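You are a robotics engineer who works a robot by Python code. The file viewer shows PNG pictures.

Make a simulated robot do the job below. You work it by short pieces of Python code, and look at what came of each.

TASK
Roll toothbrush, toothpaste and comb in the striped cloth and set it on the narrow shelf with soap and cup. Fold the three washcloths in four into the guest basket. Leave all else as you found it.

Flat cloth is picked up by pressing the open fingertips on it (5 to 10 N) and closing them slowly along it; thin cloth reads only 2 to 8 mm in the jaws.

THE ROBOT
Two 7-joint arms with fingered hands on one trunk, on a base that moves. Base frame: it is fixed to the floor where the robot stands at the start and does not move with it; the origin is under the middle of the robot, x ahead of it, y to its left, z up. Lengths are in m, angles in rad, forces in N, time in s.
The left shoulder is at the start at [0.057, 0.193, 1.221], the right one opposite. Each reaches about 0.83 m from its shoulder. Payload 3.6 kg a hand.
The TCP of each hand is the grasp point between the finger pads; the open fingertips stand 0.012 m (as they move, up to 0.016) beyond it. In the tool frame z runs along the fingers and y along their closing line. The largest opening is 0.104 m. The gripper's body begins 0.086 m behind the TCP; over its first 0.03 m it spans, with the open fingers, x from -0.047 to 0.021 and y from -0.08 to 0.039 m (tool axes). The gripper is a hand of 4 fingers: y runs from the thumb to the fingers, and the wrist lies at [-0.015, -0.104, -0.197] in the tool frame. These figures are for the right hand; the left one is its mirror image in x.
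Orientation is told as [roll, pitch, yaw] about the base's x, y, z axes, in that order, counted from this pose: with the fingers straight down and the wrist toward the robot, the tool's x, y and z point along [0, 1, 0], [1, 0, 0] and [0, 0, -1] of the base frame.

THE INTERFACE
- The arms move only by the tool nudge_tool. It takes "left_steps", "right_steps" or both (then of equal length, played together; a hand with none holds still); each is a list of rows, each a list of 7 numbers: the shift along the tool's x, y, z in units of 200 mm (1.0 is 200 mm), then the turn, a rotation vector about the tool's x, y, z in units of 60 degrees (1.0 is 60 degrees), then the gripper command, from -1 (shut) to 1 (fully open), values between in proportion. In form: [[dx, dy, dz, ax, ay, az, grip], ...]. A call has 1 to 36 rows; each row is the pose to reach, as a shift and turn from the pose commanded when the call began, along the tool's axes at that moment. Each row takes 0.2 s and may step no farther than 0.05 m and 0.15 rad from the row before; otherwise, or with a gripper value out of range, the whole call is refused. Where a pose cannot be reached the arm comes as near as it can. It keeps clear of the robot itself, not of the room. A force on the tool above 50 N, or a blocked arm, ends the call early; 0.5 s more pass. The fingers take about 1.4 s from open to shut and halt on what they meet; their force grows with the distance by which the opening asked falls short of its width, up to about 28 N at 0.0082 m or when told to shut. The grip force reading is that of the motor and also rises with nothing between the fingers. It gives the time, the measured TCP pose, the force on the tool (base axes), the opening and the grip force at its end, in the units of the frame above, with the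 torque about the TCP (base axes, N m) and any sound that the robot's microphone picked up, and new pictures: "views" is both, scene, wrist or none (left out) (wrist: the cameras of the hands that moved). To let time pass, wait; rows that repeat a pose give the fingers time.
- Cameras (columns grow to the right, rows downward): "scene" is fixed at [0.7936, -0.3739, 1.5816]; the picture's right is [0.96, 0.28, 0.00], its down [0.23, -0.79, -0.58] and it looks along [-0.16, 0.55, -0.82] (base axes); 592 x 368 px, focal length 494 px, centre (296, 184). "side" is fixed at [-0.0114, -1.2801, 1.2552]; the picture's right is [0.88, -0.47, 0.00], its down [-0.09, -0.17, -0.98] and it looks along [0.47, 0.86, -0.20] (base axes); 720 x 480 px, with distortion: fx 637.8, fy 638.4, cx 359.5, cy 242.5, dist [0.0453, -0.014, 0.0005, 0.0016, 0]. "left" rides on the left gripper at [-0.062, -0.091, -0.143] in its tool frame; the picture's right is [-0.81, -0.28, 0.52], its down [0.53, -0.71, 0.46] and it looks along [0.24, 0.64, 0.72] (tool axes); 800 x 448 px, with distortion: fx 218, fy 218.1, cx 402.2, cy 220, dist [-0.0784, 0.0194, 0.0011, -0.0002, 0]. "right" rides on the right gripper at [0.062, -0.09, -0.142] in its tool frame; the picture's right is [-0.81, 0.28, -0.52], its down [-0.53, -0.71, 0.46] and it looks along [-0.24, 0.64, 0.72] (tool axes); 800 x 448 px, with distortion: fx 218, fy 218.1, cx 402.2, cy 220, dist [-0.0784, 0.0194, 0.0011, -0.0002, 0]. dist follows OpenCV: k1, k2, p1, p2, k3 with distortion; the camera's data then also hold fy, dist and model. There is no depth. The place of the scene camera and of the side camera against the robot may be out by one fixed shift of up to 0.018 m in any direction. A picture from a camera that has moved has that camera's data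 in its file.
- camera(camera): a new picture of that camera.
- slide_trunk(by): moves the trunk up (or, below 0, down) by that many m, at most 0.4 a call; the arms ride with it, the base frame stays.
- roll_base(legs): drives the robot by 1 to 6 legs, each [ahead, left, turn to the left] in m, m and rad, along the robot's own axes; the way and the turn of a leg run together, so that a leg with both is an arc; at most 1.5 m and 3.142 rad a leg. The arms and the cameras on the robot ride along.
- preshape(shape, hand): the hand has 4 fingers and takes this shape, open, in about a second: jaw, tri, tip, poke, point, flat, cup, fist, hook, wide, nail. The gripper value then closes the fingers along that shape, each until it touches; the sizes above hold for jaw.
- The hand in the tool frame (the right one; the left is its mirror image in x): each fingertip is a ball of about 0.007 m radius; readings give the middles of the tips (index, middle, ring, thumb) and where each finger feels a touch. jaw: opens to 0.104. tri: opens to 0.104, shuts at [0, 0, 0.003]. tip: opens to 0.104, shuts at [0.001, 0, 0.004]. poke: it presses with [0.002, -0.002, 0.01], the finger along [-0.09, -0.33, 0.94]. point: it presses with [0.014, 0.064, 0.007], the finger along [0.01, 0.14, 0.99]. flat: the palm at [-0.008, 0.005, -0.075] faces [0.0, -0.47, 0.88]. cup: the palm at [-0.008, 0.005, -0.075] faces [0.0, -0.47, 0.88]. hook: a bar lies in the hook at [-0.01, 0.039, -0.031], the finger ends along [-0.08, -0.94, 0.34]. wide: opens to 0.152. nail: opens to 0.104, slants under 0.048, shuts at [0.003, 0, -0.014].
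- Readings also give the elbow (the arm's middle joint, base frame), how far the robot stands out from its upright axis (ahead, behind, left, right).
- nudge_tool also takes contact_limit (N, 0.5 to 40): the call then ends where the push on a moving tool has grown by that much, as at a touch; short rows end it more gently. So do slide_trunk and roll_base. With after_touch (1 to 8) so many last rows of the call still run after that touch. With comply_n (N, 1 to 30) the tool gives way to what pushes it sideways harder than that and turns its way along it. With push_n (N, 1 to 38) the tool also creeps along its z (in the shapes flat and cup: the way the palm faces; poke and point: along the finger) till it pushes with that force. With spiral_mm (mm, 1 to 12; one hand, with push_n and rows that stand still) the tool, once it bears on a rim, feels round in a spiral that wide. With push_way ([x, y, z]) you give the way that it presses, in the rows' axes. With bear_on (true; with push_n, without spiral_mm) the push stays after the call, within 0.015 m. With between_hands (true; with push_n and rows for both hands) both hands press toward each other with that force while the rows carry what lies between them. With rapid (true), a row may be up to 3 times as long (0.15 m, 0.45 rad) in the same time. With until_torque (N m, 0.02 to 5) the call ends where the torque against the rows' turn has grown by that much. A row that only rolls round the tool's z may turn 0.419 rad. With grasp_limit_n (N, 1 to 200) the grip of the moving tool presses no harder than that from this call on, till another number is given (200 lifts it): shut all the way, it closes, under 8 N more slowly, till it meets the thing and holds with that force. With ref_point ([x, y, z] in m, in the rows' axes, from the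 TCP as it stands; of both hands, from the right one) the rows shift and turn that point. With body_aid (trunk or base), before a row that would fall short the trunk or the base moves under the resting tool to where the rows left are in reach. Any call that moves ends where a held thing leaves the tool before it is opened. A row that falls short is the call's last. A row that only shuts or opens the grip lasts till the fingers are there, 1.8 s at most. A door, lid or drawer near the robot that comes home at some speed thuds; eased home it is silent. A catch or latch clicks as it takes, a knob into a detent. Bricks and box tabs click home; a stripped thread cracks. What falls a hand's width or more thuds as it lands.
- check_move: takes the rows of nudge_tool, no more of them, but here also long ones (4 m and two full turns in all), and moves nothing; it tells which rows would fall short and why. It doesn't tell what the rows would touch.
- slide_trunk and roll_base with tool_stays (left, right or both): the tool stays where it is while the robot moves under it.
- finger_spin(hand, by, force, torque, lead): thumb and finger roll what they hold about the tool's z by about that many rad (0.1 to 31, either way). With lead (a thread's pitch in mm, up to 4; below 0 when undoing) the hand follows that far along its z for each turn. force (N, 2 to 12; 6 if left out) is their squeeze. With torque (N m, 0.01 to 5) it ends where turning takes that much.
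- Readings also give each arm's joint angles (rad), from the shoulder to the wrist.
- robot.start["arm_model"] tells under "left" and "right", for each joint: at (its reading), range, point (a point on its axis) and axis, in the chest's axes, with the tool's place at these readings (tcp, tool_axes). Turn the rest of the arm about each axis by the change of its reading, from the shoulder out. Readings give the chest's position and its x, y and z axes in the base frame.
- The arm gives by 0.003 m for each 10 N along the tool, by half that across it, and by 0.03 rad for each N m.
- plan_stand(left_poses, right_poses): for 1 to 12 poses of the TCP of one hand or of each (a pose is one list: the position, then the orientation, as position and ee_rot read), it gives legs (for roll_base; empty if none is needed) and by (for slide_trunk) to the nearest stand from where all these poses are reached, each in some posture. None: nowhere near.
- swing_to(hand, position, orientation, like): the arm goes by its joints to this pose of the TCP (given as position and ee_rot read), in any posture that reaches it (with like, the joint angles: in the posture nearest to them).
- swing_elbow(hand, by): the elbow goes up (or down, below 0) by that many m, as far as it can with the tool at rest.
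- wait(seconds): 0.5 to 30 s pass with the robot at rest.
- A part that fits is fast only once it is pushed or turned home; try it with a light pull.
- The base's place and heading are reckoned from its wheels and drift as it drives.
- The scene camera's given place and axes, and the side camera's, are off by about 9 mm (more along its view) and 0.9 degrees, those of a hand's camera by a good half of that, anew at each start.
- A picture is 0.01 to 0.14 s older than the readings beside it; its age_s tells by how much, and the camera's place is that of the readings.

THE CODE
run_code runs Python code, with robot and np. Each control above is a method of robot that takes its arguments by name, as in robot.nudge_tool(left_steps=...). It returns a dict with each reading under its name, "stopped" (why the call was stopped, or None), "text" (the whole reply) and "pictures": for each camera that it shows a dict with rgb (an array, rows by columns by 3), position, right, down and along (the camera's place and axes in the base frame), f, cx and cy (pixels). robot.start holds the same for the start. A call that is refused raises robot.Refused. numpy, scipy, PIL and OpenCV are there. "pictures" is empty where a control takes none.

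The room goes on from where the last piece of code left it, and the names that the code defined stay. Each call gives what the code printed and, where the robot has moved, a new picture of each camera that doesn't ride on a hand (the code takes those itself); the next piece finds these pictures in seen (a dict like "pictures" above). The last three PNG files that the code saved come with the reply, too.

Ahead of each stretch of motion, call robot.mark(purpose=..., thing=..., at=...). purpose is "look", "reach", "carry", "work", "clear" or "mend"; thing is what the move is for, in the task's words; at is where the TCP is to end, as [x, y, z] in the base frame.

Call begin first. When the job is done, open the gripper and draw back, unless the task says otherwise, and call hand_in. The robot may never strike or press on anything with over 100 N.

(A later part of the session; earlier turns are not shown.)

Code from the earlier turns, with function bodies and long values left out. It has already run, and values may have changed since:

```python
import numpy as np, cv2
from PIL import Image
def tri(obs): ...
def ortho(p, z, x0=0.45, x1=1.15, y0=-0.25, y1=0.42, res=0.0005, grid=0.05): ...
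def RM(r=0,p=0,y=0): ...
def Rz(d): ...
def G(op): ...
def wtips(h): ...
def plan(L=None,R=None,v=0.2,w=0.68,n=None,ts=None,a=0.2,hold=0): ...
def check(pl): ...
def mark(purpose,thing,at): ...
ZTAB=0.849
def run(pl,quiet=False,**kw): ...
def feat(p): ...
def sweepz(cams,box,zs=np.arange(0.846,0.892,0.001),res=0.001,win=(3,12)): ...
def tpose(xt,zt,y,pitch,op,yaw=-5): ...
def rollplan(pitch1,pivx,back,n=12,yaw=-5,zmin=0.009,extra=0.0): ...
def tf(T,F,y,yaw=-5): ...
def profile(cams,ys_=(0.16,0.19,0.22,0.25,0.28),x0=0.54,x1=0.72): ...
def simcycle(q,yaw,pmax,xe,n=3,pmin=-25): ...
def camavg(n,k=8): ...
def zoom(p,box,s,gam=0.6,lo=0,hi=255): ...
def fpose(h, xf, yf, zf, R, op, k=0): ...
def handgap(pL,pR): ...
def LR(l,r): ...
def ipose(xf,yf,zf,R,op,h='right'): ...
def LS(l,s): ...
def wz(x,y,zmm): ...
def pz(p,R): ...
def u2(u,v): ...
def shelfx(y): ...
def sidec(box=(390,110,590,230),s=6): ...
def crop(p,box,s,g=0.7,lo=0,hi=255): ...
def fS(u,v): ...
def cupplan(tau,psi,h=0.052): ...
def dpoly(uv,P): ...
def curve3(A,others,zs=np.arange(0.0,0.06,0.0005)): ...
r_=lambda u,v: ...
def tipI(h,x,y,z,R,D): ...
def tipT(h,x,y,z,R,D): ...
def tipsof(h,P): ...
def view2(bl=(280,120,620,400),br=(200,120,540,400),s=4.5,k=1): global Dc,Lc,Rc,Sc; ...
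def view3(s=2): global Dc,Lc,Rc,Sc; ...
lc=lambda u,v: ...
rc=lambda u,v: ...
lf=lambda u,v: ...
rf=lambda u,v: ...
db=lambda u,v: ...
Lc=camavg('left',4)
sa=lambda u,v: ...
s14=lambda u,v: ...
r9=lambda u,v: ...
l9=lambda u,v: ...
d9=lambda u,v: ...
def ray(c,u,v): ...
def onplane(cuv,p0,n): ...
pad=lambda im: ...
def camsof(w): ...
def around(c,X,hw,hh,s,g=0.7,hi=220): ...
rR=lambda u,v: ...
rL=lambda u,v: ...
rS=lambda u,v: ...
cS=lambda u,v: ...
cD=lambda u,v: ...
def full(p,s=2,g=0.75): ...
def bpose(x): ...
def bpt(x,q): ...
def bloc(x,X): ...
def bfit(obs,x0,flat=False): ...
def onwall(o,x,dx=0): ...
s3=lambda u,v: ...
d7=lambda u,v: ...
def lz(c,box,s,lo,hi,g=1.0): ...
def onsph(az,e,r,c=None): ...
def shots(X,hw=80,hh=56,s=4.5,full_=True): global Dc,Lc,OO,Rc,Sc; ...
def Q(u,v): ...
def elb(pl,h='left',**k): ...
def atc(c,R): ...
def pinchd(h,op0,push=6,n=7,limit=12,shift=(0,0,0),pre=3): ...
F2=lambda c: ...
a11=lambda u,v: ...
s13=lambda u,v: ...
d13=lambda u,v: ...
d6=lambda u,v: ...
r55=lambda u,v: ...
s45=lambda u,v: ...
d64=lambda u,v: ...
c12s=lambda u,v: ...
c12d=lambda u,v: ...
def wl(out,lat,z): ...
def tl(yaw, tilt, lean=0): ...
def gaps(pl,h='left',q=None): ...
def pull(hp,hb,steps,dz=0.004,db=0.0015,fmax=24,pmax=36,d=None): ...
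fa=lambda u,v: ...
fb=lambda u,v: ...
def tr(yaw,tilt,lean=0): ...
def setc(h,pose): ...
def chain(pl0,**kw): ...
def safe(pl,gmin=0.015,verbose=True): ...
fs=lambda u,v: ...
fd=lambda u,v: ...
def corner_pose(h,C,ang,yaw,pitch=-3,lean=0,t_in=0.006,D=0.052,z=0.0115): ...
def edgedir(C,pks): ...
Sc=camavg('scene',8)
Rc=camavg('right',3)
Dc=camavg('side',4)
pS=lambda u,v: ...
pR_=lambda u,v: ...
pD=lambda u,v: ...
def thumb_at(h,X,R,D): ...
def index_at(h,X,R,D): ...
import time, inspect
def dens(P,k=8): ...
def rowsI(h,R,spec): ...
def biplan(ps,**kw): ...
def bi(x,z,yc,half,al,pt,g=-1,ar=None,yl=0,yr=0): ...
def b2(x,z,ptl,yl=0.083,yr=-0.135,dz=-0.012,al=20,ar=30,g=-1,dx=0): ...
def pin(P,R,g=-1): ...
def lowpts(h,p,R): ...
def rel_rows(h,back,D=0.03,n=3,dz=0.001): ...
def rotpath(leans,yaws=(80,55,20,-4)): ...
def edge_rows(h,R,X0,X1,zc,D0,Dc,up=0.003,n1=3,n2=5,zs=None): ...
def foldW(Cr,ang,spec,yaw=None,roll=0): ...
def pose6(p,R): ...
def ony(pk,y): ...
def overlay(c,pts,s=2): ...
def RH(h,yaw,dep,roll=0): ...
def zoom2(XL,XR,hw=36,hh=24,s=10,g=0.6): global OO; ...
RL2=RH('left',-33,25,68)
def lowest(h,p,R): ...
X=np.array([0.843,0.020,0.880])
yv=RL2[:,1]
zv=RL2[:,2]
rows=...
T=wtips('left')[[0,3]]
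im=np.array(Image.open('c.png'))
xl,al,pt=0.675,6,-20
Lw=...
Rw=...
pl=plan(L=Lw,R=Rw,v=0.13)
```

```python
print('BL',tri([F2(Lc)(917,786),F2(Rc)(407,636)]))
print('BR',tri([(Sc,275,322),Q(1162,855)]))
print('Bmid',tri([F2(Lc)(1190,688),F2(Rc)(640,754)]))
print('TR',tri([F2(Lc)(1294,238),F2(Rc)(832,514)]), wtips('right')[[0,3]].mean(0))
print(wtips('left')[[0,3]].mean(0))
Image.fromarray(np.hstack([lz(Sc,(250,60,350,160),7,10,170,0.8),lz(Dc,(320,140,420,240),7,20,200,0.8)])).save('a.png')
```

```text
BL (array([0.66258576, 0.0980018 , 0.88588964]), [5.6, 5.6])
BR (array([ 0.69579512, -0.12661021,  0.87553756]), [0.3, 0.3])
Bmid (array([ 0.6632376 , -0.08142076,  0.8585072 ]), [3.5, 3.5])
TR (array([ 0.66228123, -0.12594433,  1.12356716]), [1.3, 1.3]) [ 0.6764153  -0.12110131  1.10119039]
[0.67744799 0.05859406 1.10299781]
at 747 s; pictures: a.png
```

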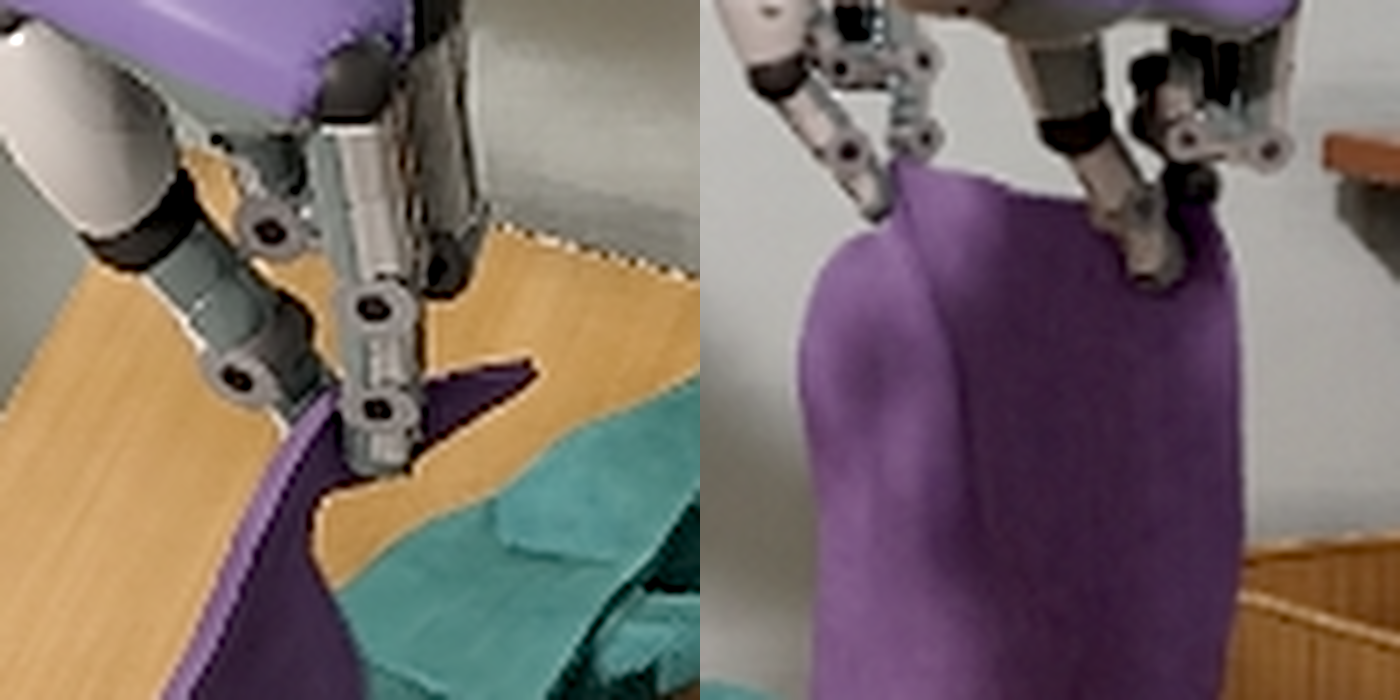

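```python
def b3(x,z,pt,yl=0.050,yr=-0.131,dz=-0.005,al=8,ar=17):
    return (np.array([x,yl,z]),RM(-al,pt,0),-1),(np.array([x,yr,z+dz]),RM(ar,pt,0),-1)
pl=plan(**biplan([b3(0.684,1.084,-18,0.055,-0.126),b3(0.722,1.062,-14),b3(0.770,1.018,-12),b3(0.800,0.978,-12)]),v=0.09)
if safe(pl) and check(pl):
    mark('work','purple washcloth: first fold',pl['left'][-1][0])
    r=run(pl)
    shots(np.array([0.72,-0.02,0.87]),144,96,2.5,full_=False)
    Image.fromarray(np.hstack([ortho(c,ZTAB+0.004,0.58,0.88,-0.2,0.15,0.0005) for c in (Lc,Rc)])).save('a.png')
```

```text
rows 15 handgap mm [57 59 61 62 62 62 62 62 62 62 62 62 62 62 62]
  left err 0.0002 q4 1.34..2.07 q6 -1.58..-1.12 elbow end [0.421 0.243 1.074] zmin 1.074 wall gap elbow 0.021 wrist 0.220
  right err 0.0002 q4 1.34..2.08 q6 -1.03..-0.62 elbow end [ 0.439 -0.38   1.193] zmin 1.193 
  safe: True
check 15 rows: every row is in reach
t 750.7 stopped: None
  l [0.8015 0.0488 0.9782] rpy [ -8.1 -12.1   0.1] F [0.7, -0.3, 0.0] op 0.0 gf 12.2 elb [0.419 0.24  1.073] q [ 1.38  0.35 -0.79  1.34  0.46 -1.12  0.7 ]
  r [ 0.802  -0.1304  0.9716] rpy [ 17.1 -12.3   0.2] F [1.3, 0.6, 0.3] op 0.0 gf 11.8 elb [ 0.441 -0.377  1.191] q [ 1.87  0.57 -1.72  1.33  0.88 -0.61  1.24]
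  | left joints allow a turn about the tool's z of: [1.396, -1.396]
  | right joints allow a turn about the tool's z of: [1.571, -0.175]
at 751 s; pictures: scene, side, c.png, a.png
```

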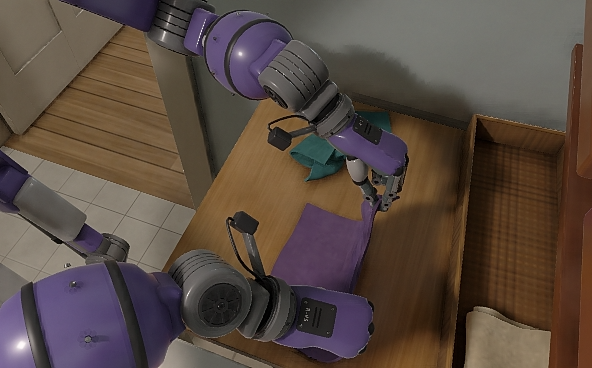

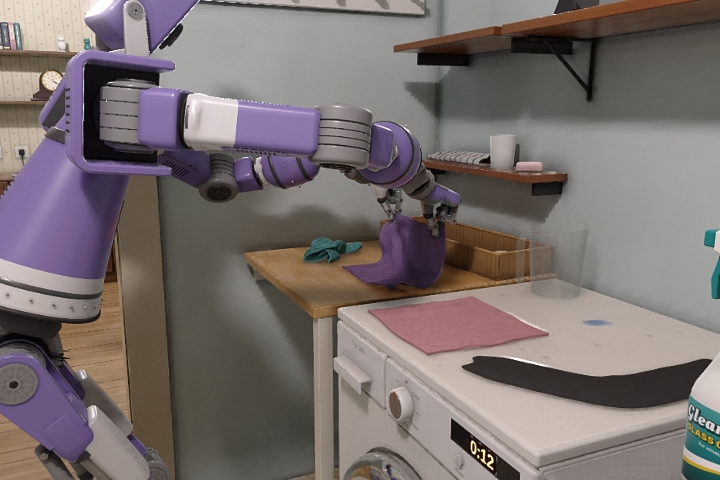

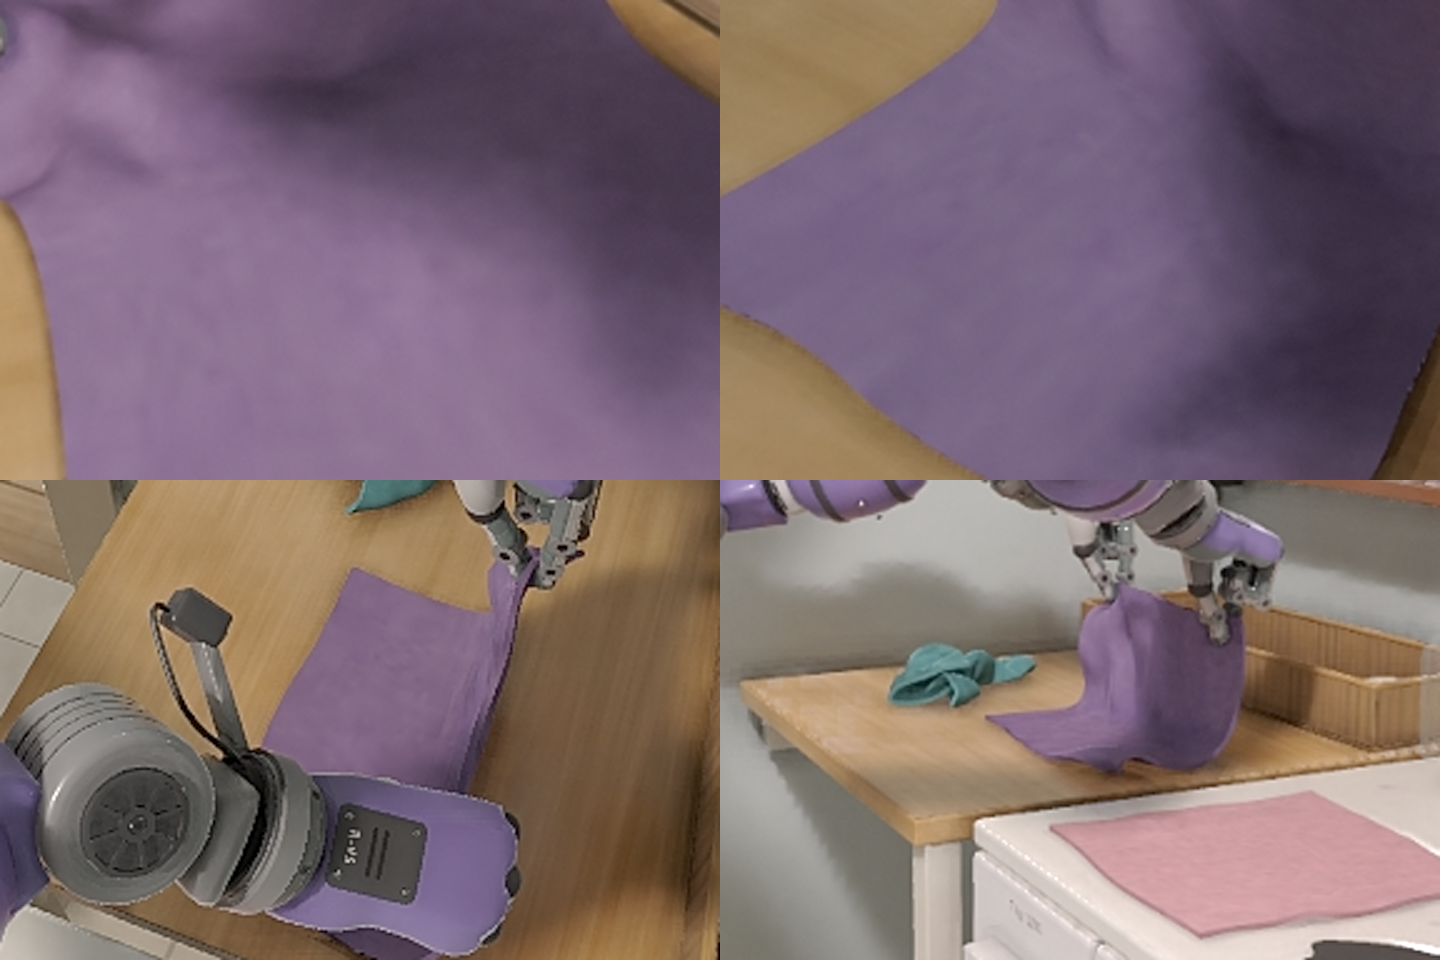

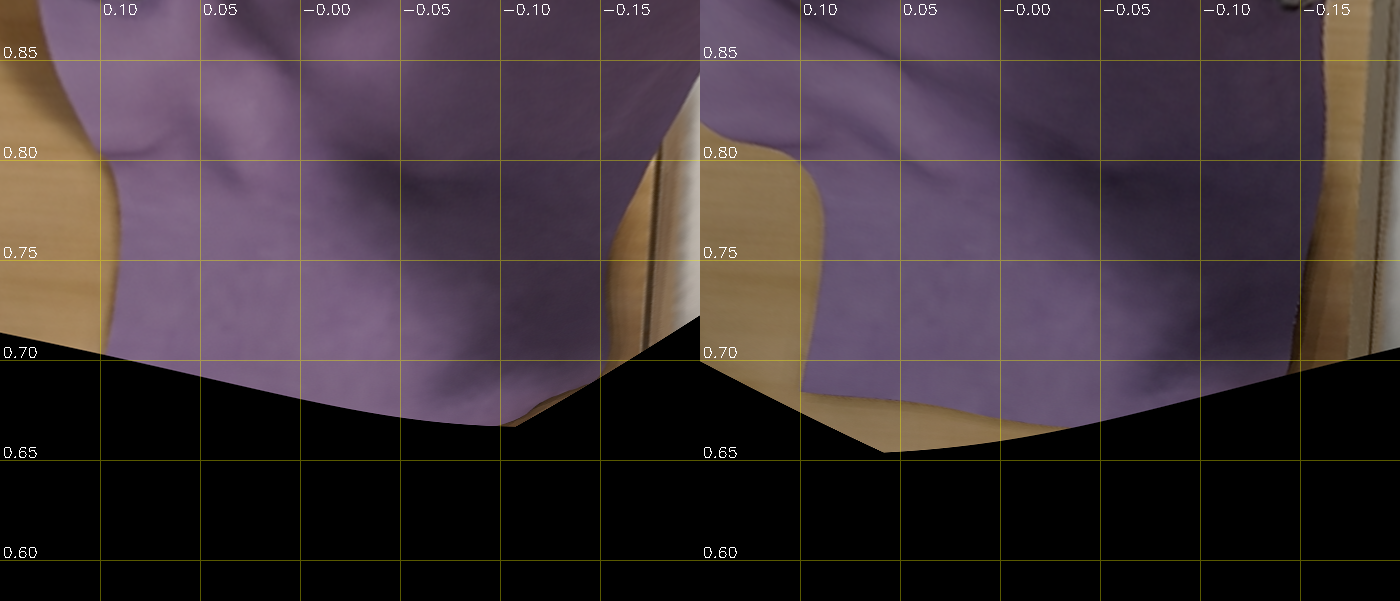

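```python
shots(np.array([0.68,-0.135,0.856]),36,24,10,full_=False)
im=np.array(Image.open('c.png')); Image.fromarray((255*(im/255.)**0.7).astype('u1')).save('c.png')
Image.fromarray(full(Lc,2,0.7)).save('a.png')
```

```text
at 751 s; pictures: c.png, a.png
```

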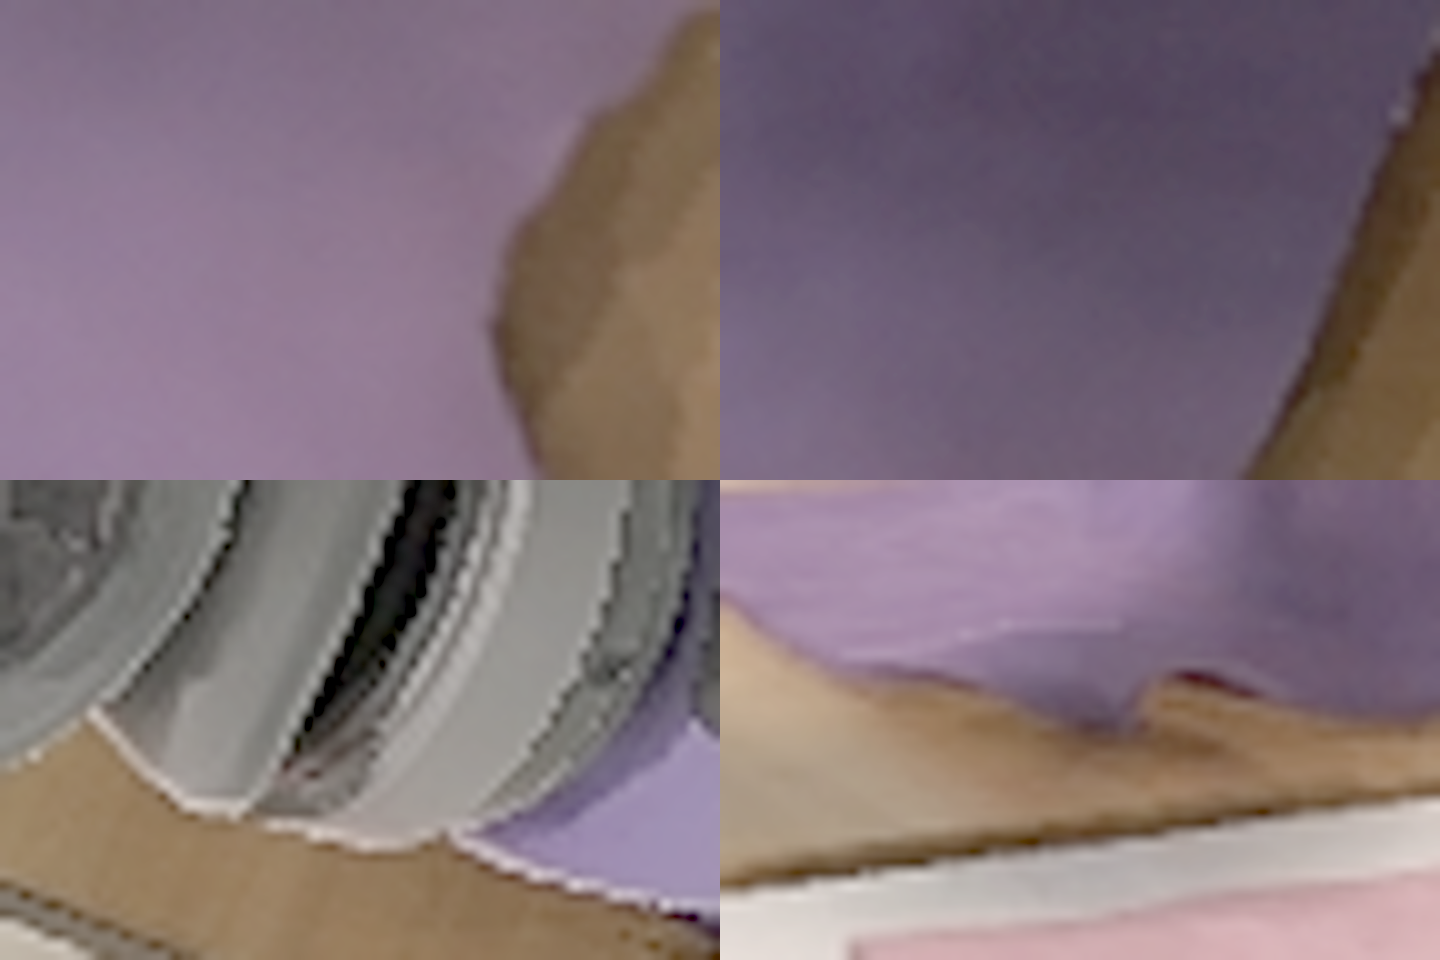

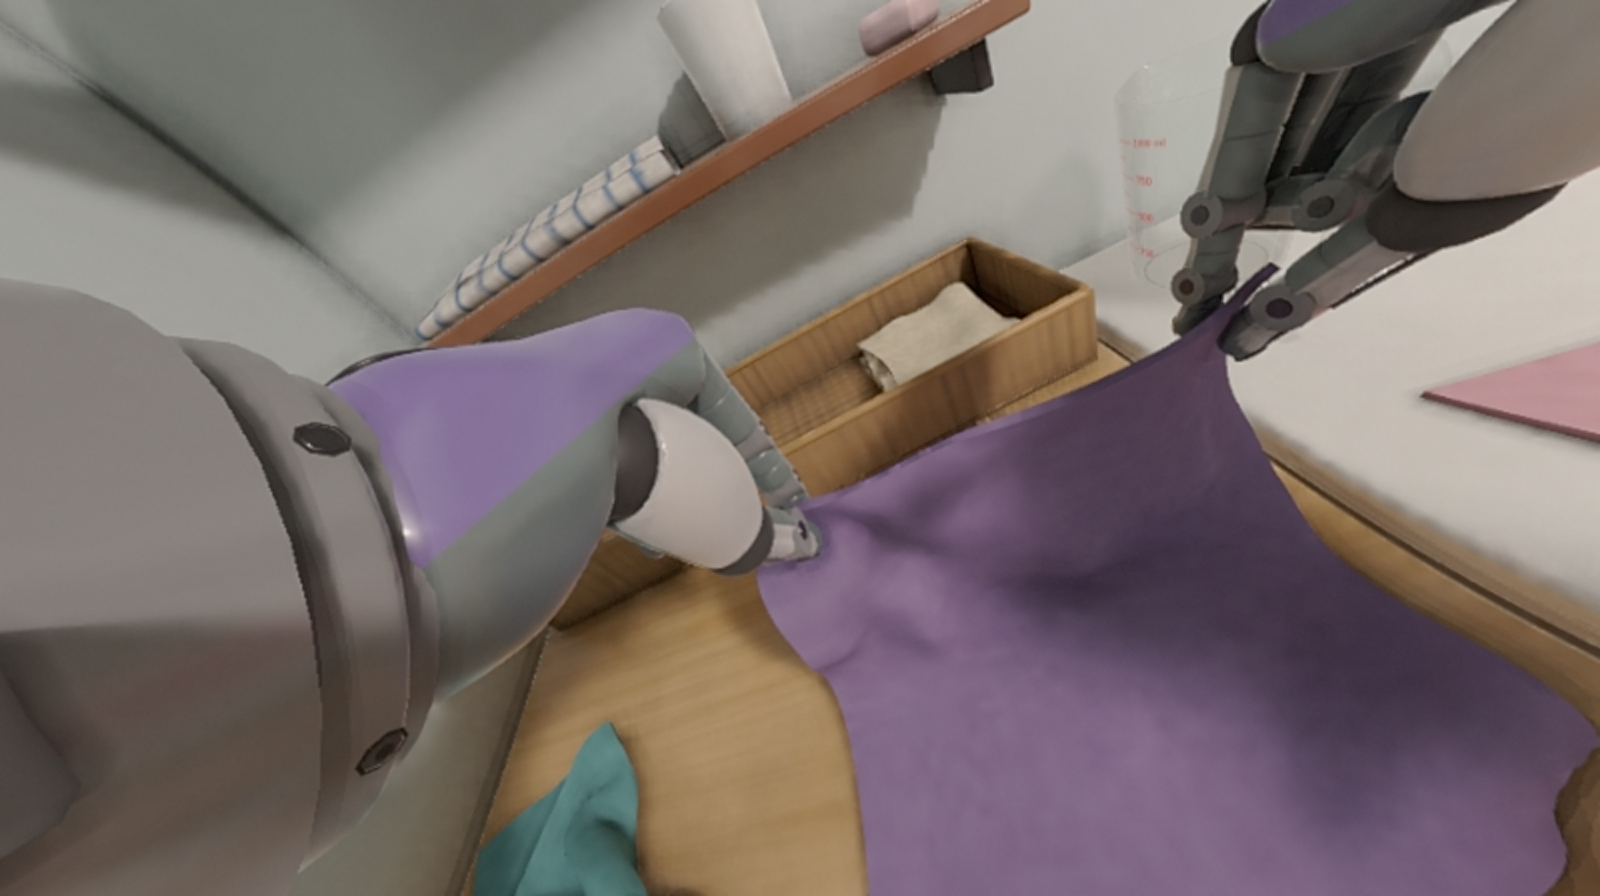

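```python
pl=plan(L=[(np.array([0.826,0.054,1.000]),RM(-8,-16,0),-1)],R=[(np.array([0.836,-0.126,1.003]),RM(17,-16,0),-1)],v=0.08)
if safe(pl,verbose=False):
    r=run(pl)
    shots(np.array([0.70,-0.125,0.856]),45,30,8,full_=False)
    im=np.array(Image.open('c.png')); Image.fromarray((255*(im/255.)**0.7).astype('u1')).save('c.png')
    Image.fromarray(np.hstack([ortho(c,ZTAB+0.004,0.62,0.88,-0.2,0.15,0.0005) for c in (Sc,Rc)])).save('a.png')
```

```text
t 752.1 stopped: None
  l [0.8254 0.0539 0.9984] rpy [ -8.  -16.    0.1] F [0.0, -0.3, -0.4] op 0.0 gf 11.9 elb [0.425 0.236 1.083] q [ 1.42  0.34 -0.78  1.27  0.44 -1.05  0.67]
  r [ 0.8342 -0.1269  1.0048] rpy [ 17.2 -16.2  -0.3] F [0.3, 0.1, 0.4] op 0.0 gf 12.0 elb [ 0.448 -0.361  1.201] q [ 1.9   0.51 -1.69  1.21  0.91 -0.58  1.18]
  | left joints allow a turn about the tool's z of: [1.222, -1.396]
  | right joints allow a turn about the tool's z of: [1.396, -0.175]
at 752 s; pictures: scene, side, c.png, a.png
```

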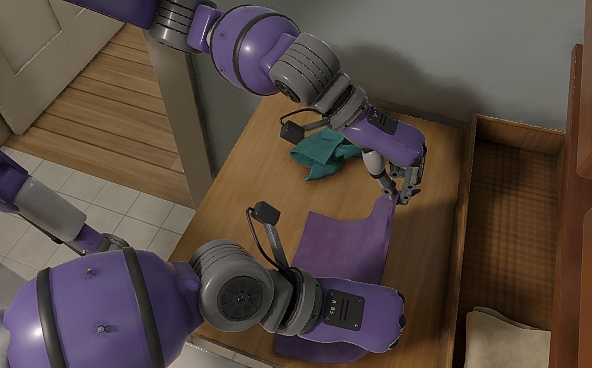

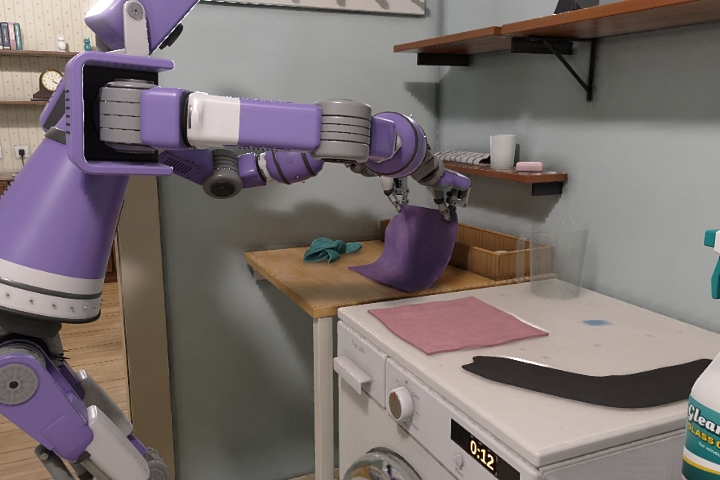

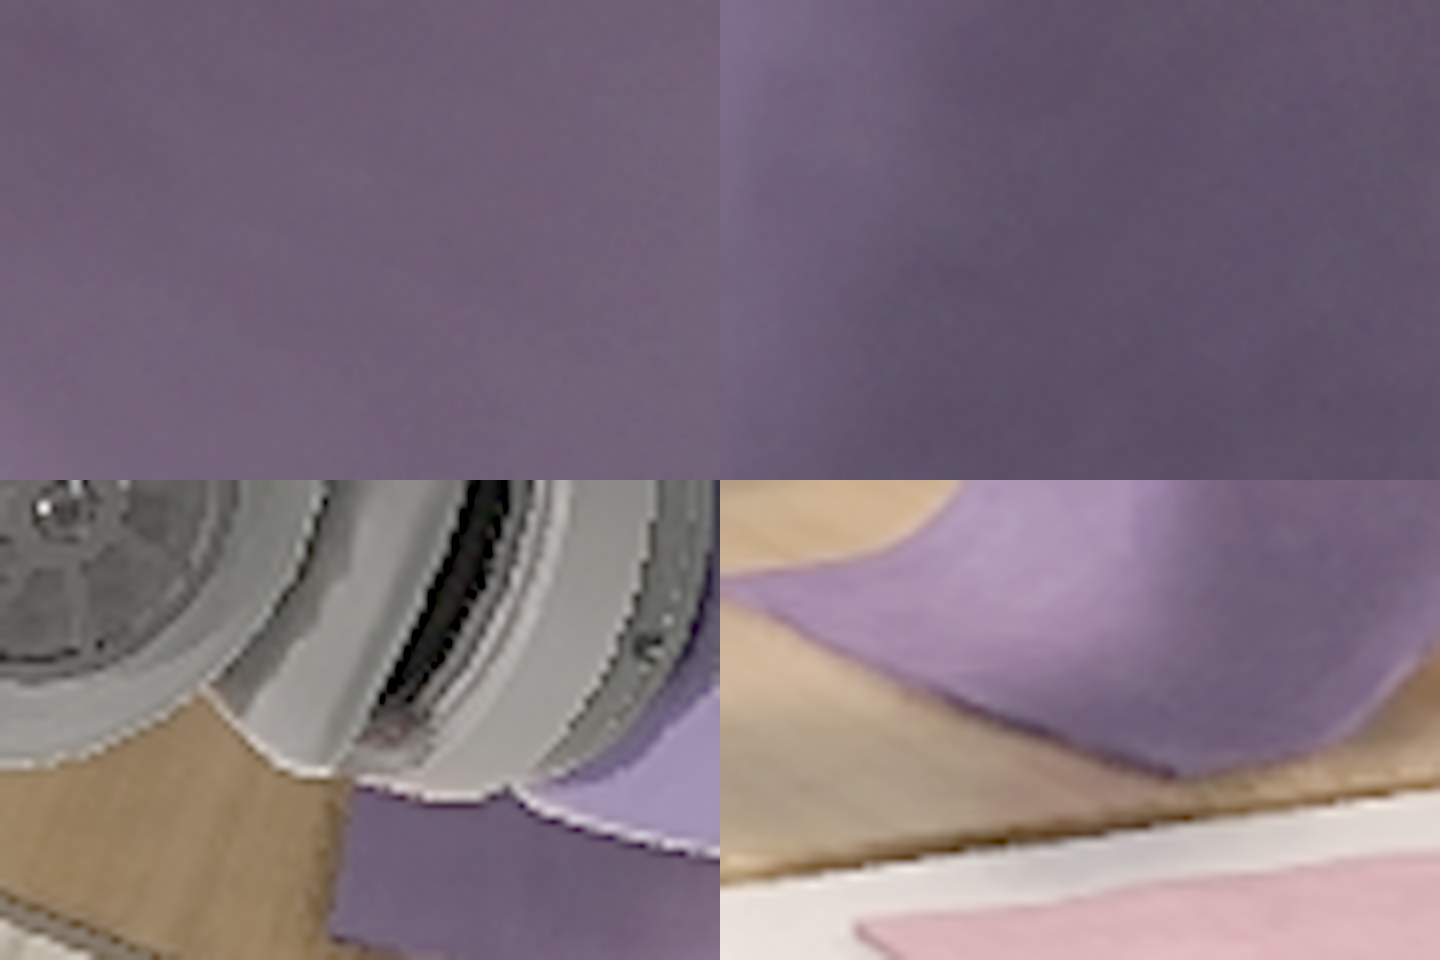

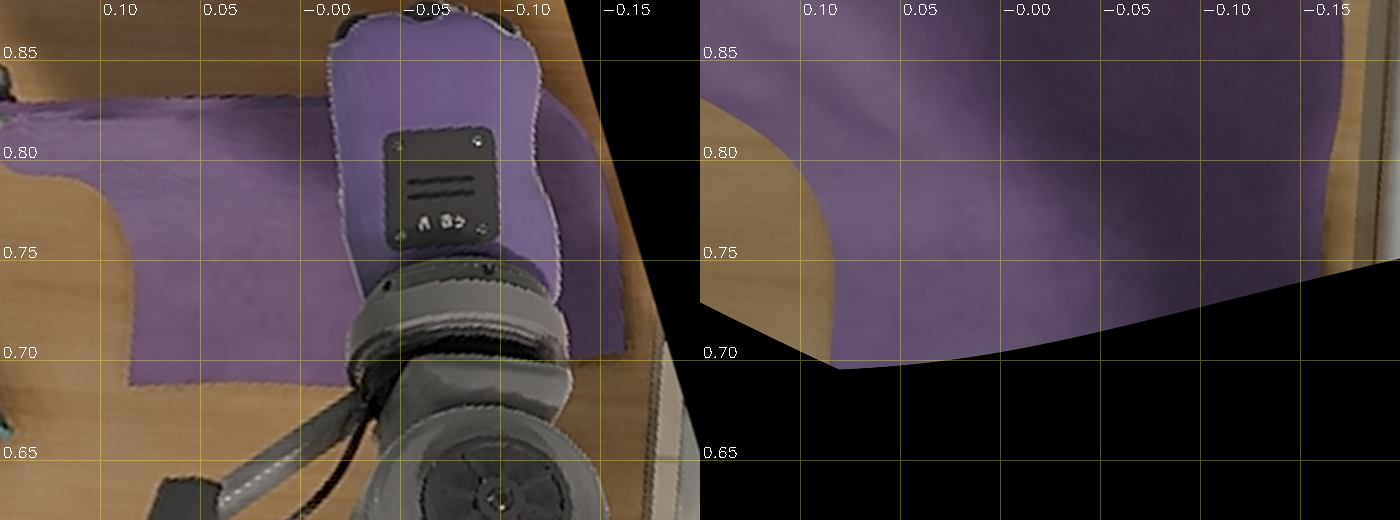

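```python
Lw=[pin((0.812,0.048,0.966),RM(-9,-16,1)),pin((0.778,0.041,0.945),RM(-10,-20,2)),pin((0.745,0.037,0.915),RM(-11,-26,3)),pin((0.721,0.035,0.887),RM(-12,-30,3)),pin((0.714,0.034,0.872),RM(-12,-32,3))]
Rw=[pin((0.824,-0.132,0.962),RM(18,-16,1)),pin((0.793,-0.139,0.940),RM(19,-20,2)),pin((0.762,-0.144,0.912),RM(20,-26,3)),pin((0.739,-0.146,0.886),RM(21,-30,3)),pin((0.732,-0.147,0.872),RM(22,-32,3))]
pl=plan(L=Lw,R=Rw,v=0.09)
if safe(pl) and check(pl):
    r=run(pl)
    shots(np.array([0.74,-0.04,0.87]),144,96,2.5,full_=False)
    Image.fromarray(np.hstack([ortho(c,ZTAB+0.008,0.62,0.88,-0.2,0.15,0.0005) for c in (Sc,Rc)])).save('a.png')
```

```text
rows 13 handgap mm [63 64 67 70 72 75 78 81 83 86 88 89 90]
  left err 0.0001 q4 1.26..1.72 q6 -1.04..-0.79 elbow end [0.298 0.266 0.966] zmin 0.966 wall gap elbow 0.061 wrist 0.215
  right err 0.0002 q4 1.20..1.59 q6 -0.57..-0.41 elbow end [ 0.34  -0.426  1.051] zmin 1.051 
  safe: True
check 13 rows: every row is in reach
t 755.2 stopped: None
  l [0.7103 0.0358 0.8761] rpy [-11.9 -32.    2.9] F [0.3, -0.6, -0.1] op 0.0 gf 12.2 elb [0.3   0.272 0.969] q [ 0.83  0.46 -0.79  1.72 -0.29 -0.8   1.17]
  r [ 0.73   -0.1493  0.8742] rpy [ 22.4 -31.9   2.5] F [0.2, -0.5, 0.1] op 0.0 gf 11.3 elb [ 0.341 -0.426  1.048] q [ 1.16  0.74 -1.22  1.57 -0.32 -0.41  1.76]
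  | left joints allow a turn about the tool's z of: [5.76, -3.142]
  | right joints allow a turn about the tool's z of: [3.491, -5.411]
at 755 s; pictures: scene, side, c.png, a.png
```

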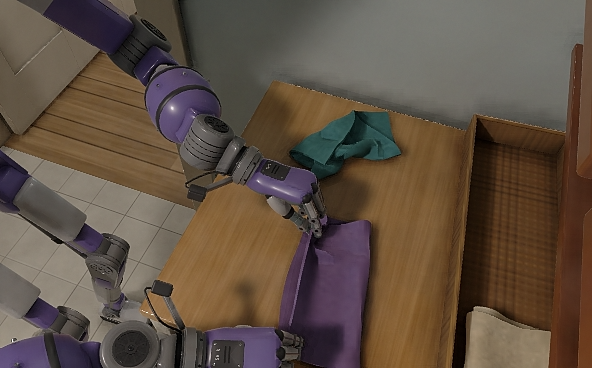

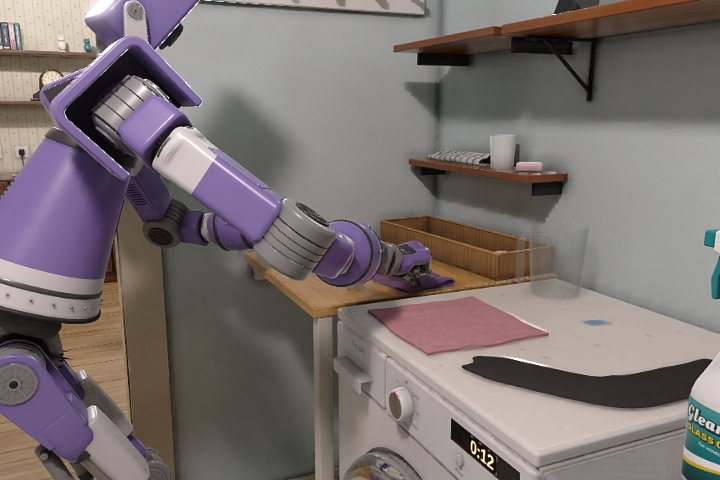

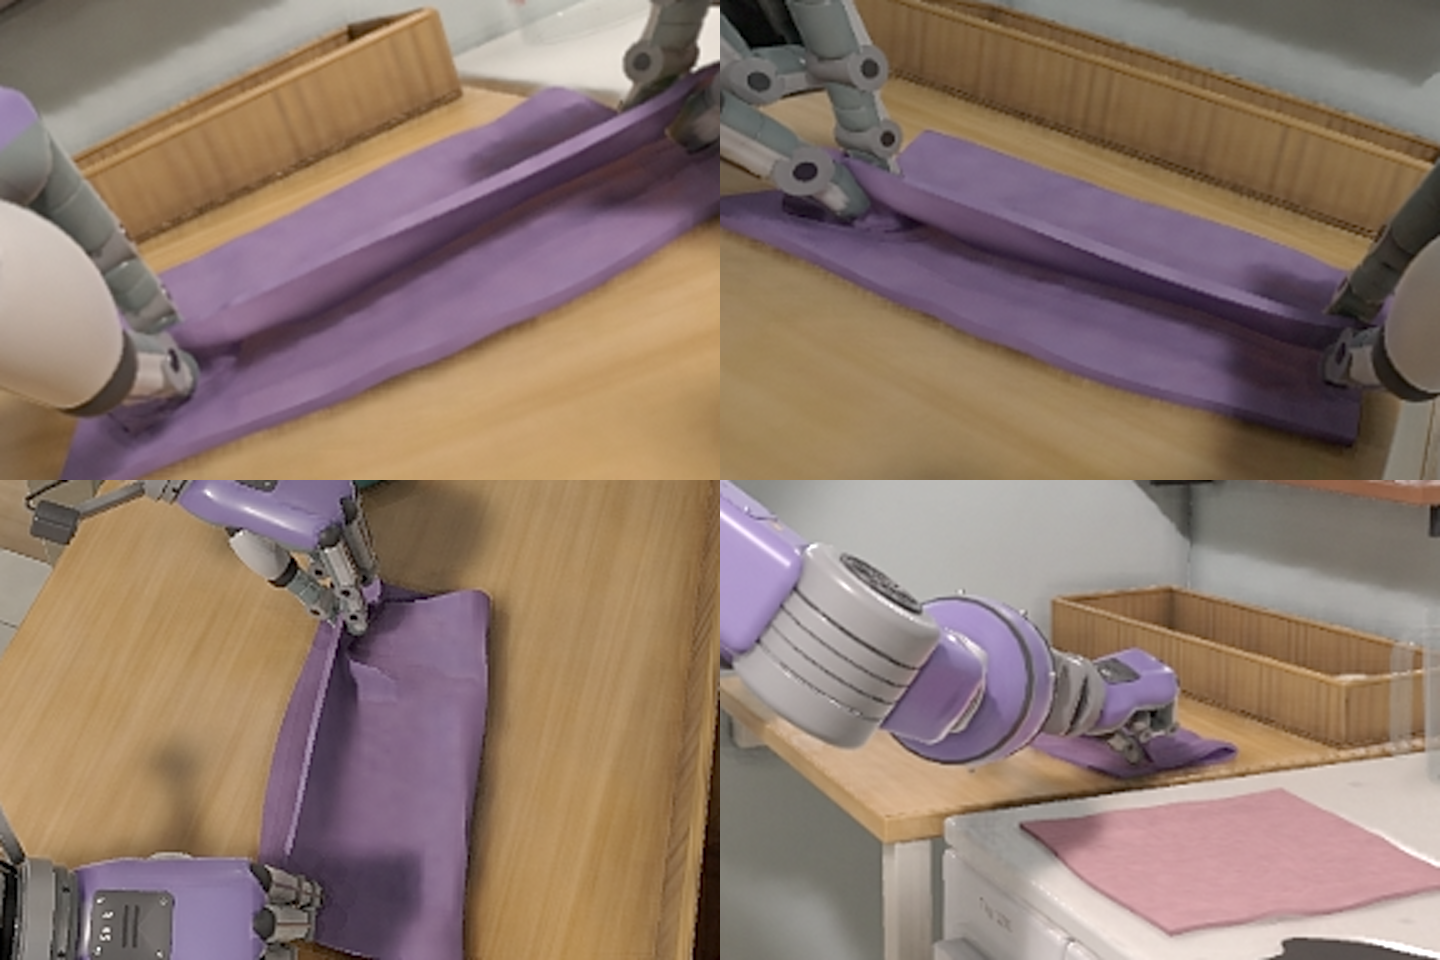

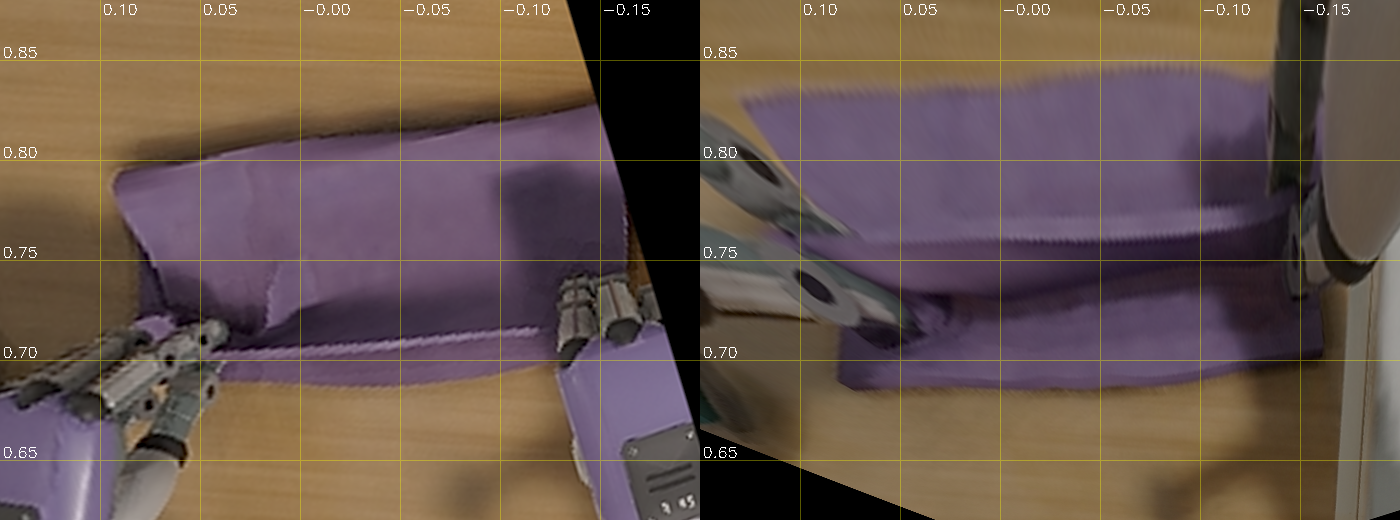

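```python
pl0={'left':rel_rows('left',[-0.012,0.003,0]),'right':rel_rows('right',[-0.012,-0.002,0])}
l1=pl0['left'][-1]; r1=pl0['right'][-1]
RV=Rz(93)@RM(-27,0,0)
Lw=[(l1[0]+[-0.024,0.006,0.006],l1[1],G(0.025)),(l1[0]+[-0.04,0.025,0.04],RM(-8,-30,3),G(0.03)),(np.array([0.68,0.13,0.955]),RM(2,-27,4),G(0.03)),(np.array([0.71,0.18,0.975]),RM(6,-25,4),G(0.03))]
Rw=[(r1[0]+[-0.026,-0.004,0.006],r1[1],G(0.025)),(r1[0]+[-0.03,0.0,0.045],RM(20,-26,14),G(0.04)),(np.array([0.722,-0.09,0.945]),Rz(55)@RM(-6,-12,0),G(0.07)),(np.array([0.748,-0.040,0.915]),RV,G(0.09))]
pl=chain(pl0,L=Lw,R=Rw,v=0.13)
ok=safe(pl) and check(pl)
g=G(0.09); z=0.8665
def rot2(P0,P1,y0,y1,le0=-27):
    P0=np.array(P0); P1=np.array(P1)
    return [(np.r_[P0+(P1-P0)*s+[0,dy],z],Rz(y0+(y1-y0)*t)@RM(le0*l_,0,0),g) for s,dy,t,l_ in [(0.22,0.012,0.1,1.0),(0.5,0.016,0.42,0.92),(0.8,0.008,0.78,0.5),(1,0,1,0.15)]]
pl2=chain(chain(pl,R=[(np.array([0.755,-0.038,z]),RV,g)],v=0.15),R=rot2((0.755,-0.038),(0.603,-0.04),93,8),v=0.1)
check({'right':pl2['right']}); gaps(pl2,'right')
```

```text
rows 24 handgap mm [ 91  92  95  96  97 100 104 119 133 138 139 137 135 133 133 136 140 140
 141 143 140 138 138 138]
  left err 0.0002 q4 1.71..2.04 q6 -1.25..-0.80 elbow end [0.321 0.344 1.035] zmin 0.967 wall gap elbow -0.014 wrist 0.159
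  right err 0.0001 q4 1.13..1.77 q6 -0.48..0.36 elbow end [ 0.47  -0.275  1.256] zmin 1.052 
  safe: False
check 43 rows: every row is in reach
  elb [755 757 760 762 767 774 780 790 794 791 782 764 739 706 670 641 629 617
 608 603 599 597 595 595 589 582 584 587 588 586 577 566 554 544 540 541
 544 549 554 562 568 572 574]
  wr  [566 566 568 569 570 573 575 583 591 593 587 575 559 542 525 510 498 487
 478 471 465 462 460 459 458 456 455 449 440 431 420 408 396 386 379 374
 372 371 371 373 376 378 378]
  qmin [ 1.12  0.01 -2.57  0.97 -0.32 -0.92  1.09] qmax [ 2.32  0.93 -1.21  1.82  0.79  0.38  2.  ] err 0.0001
at 755 s; pictures: scene, side
```

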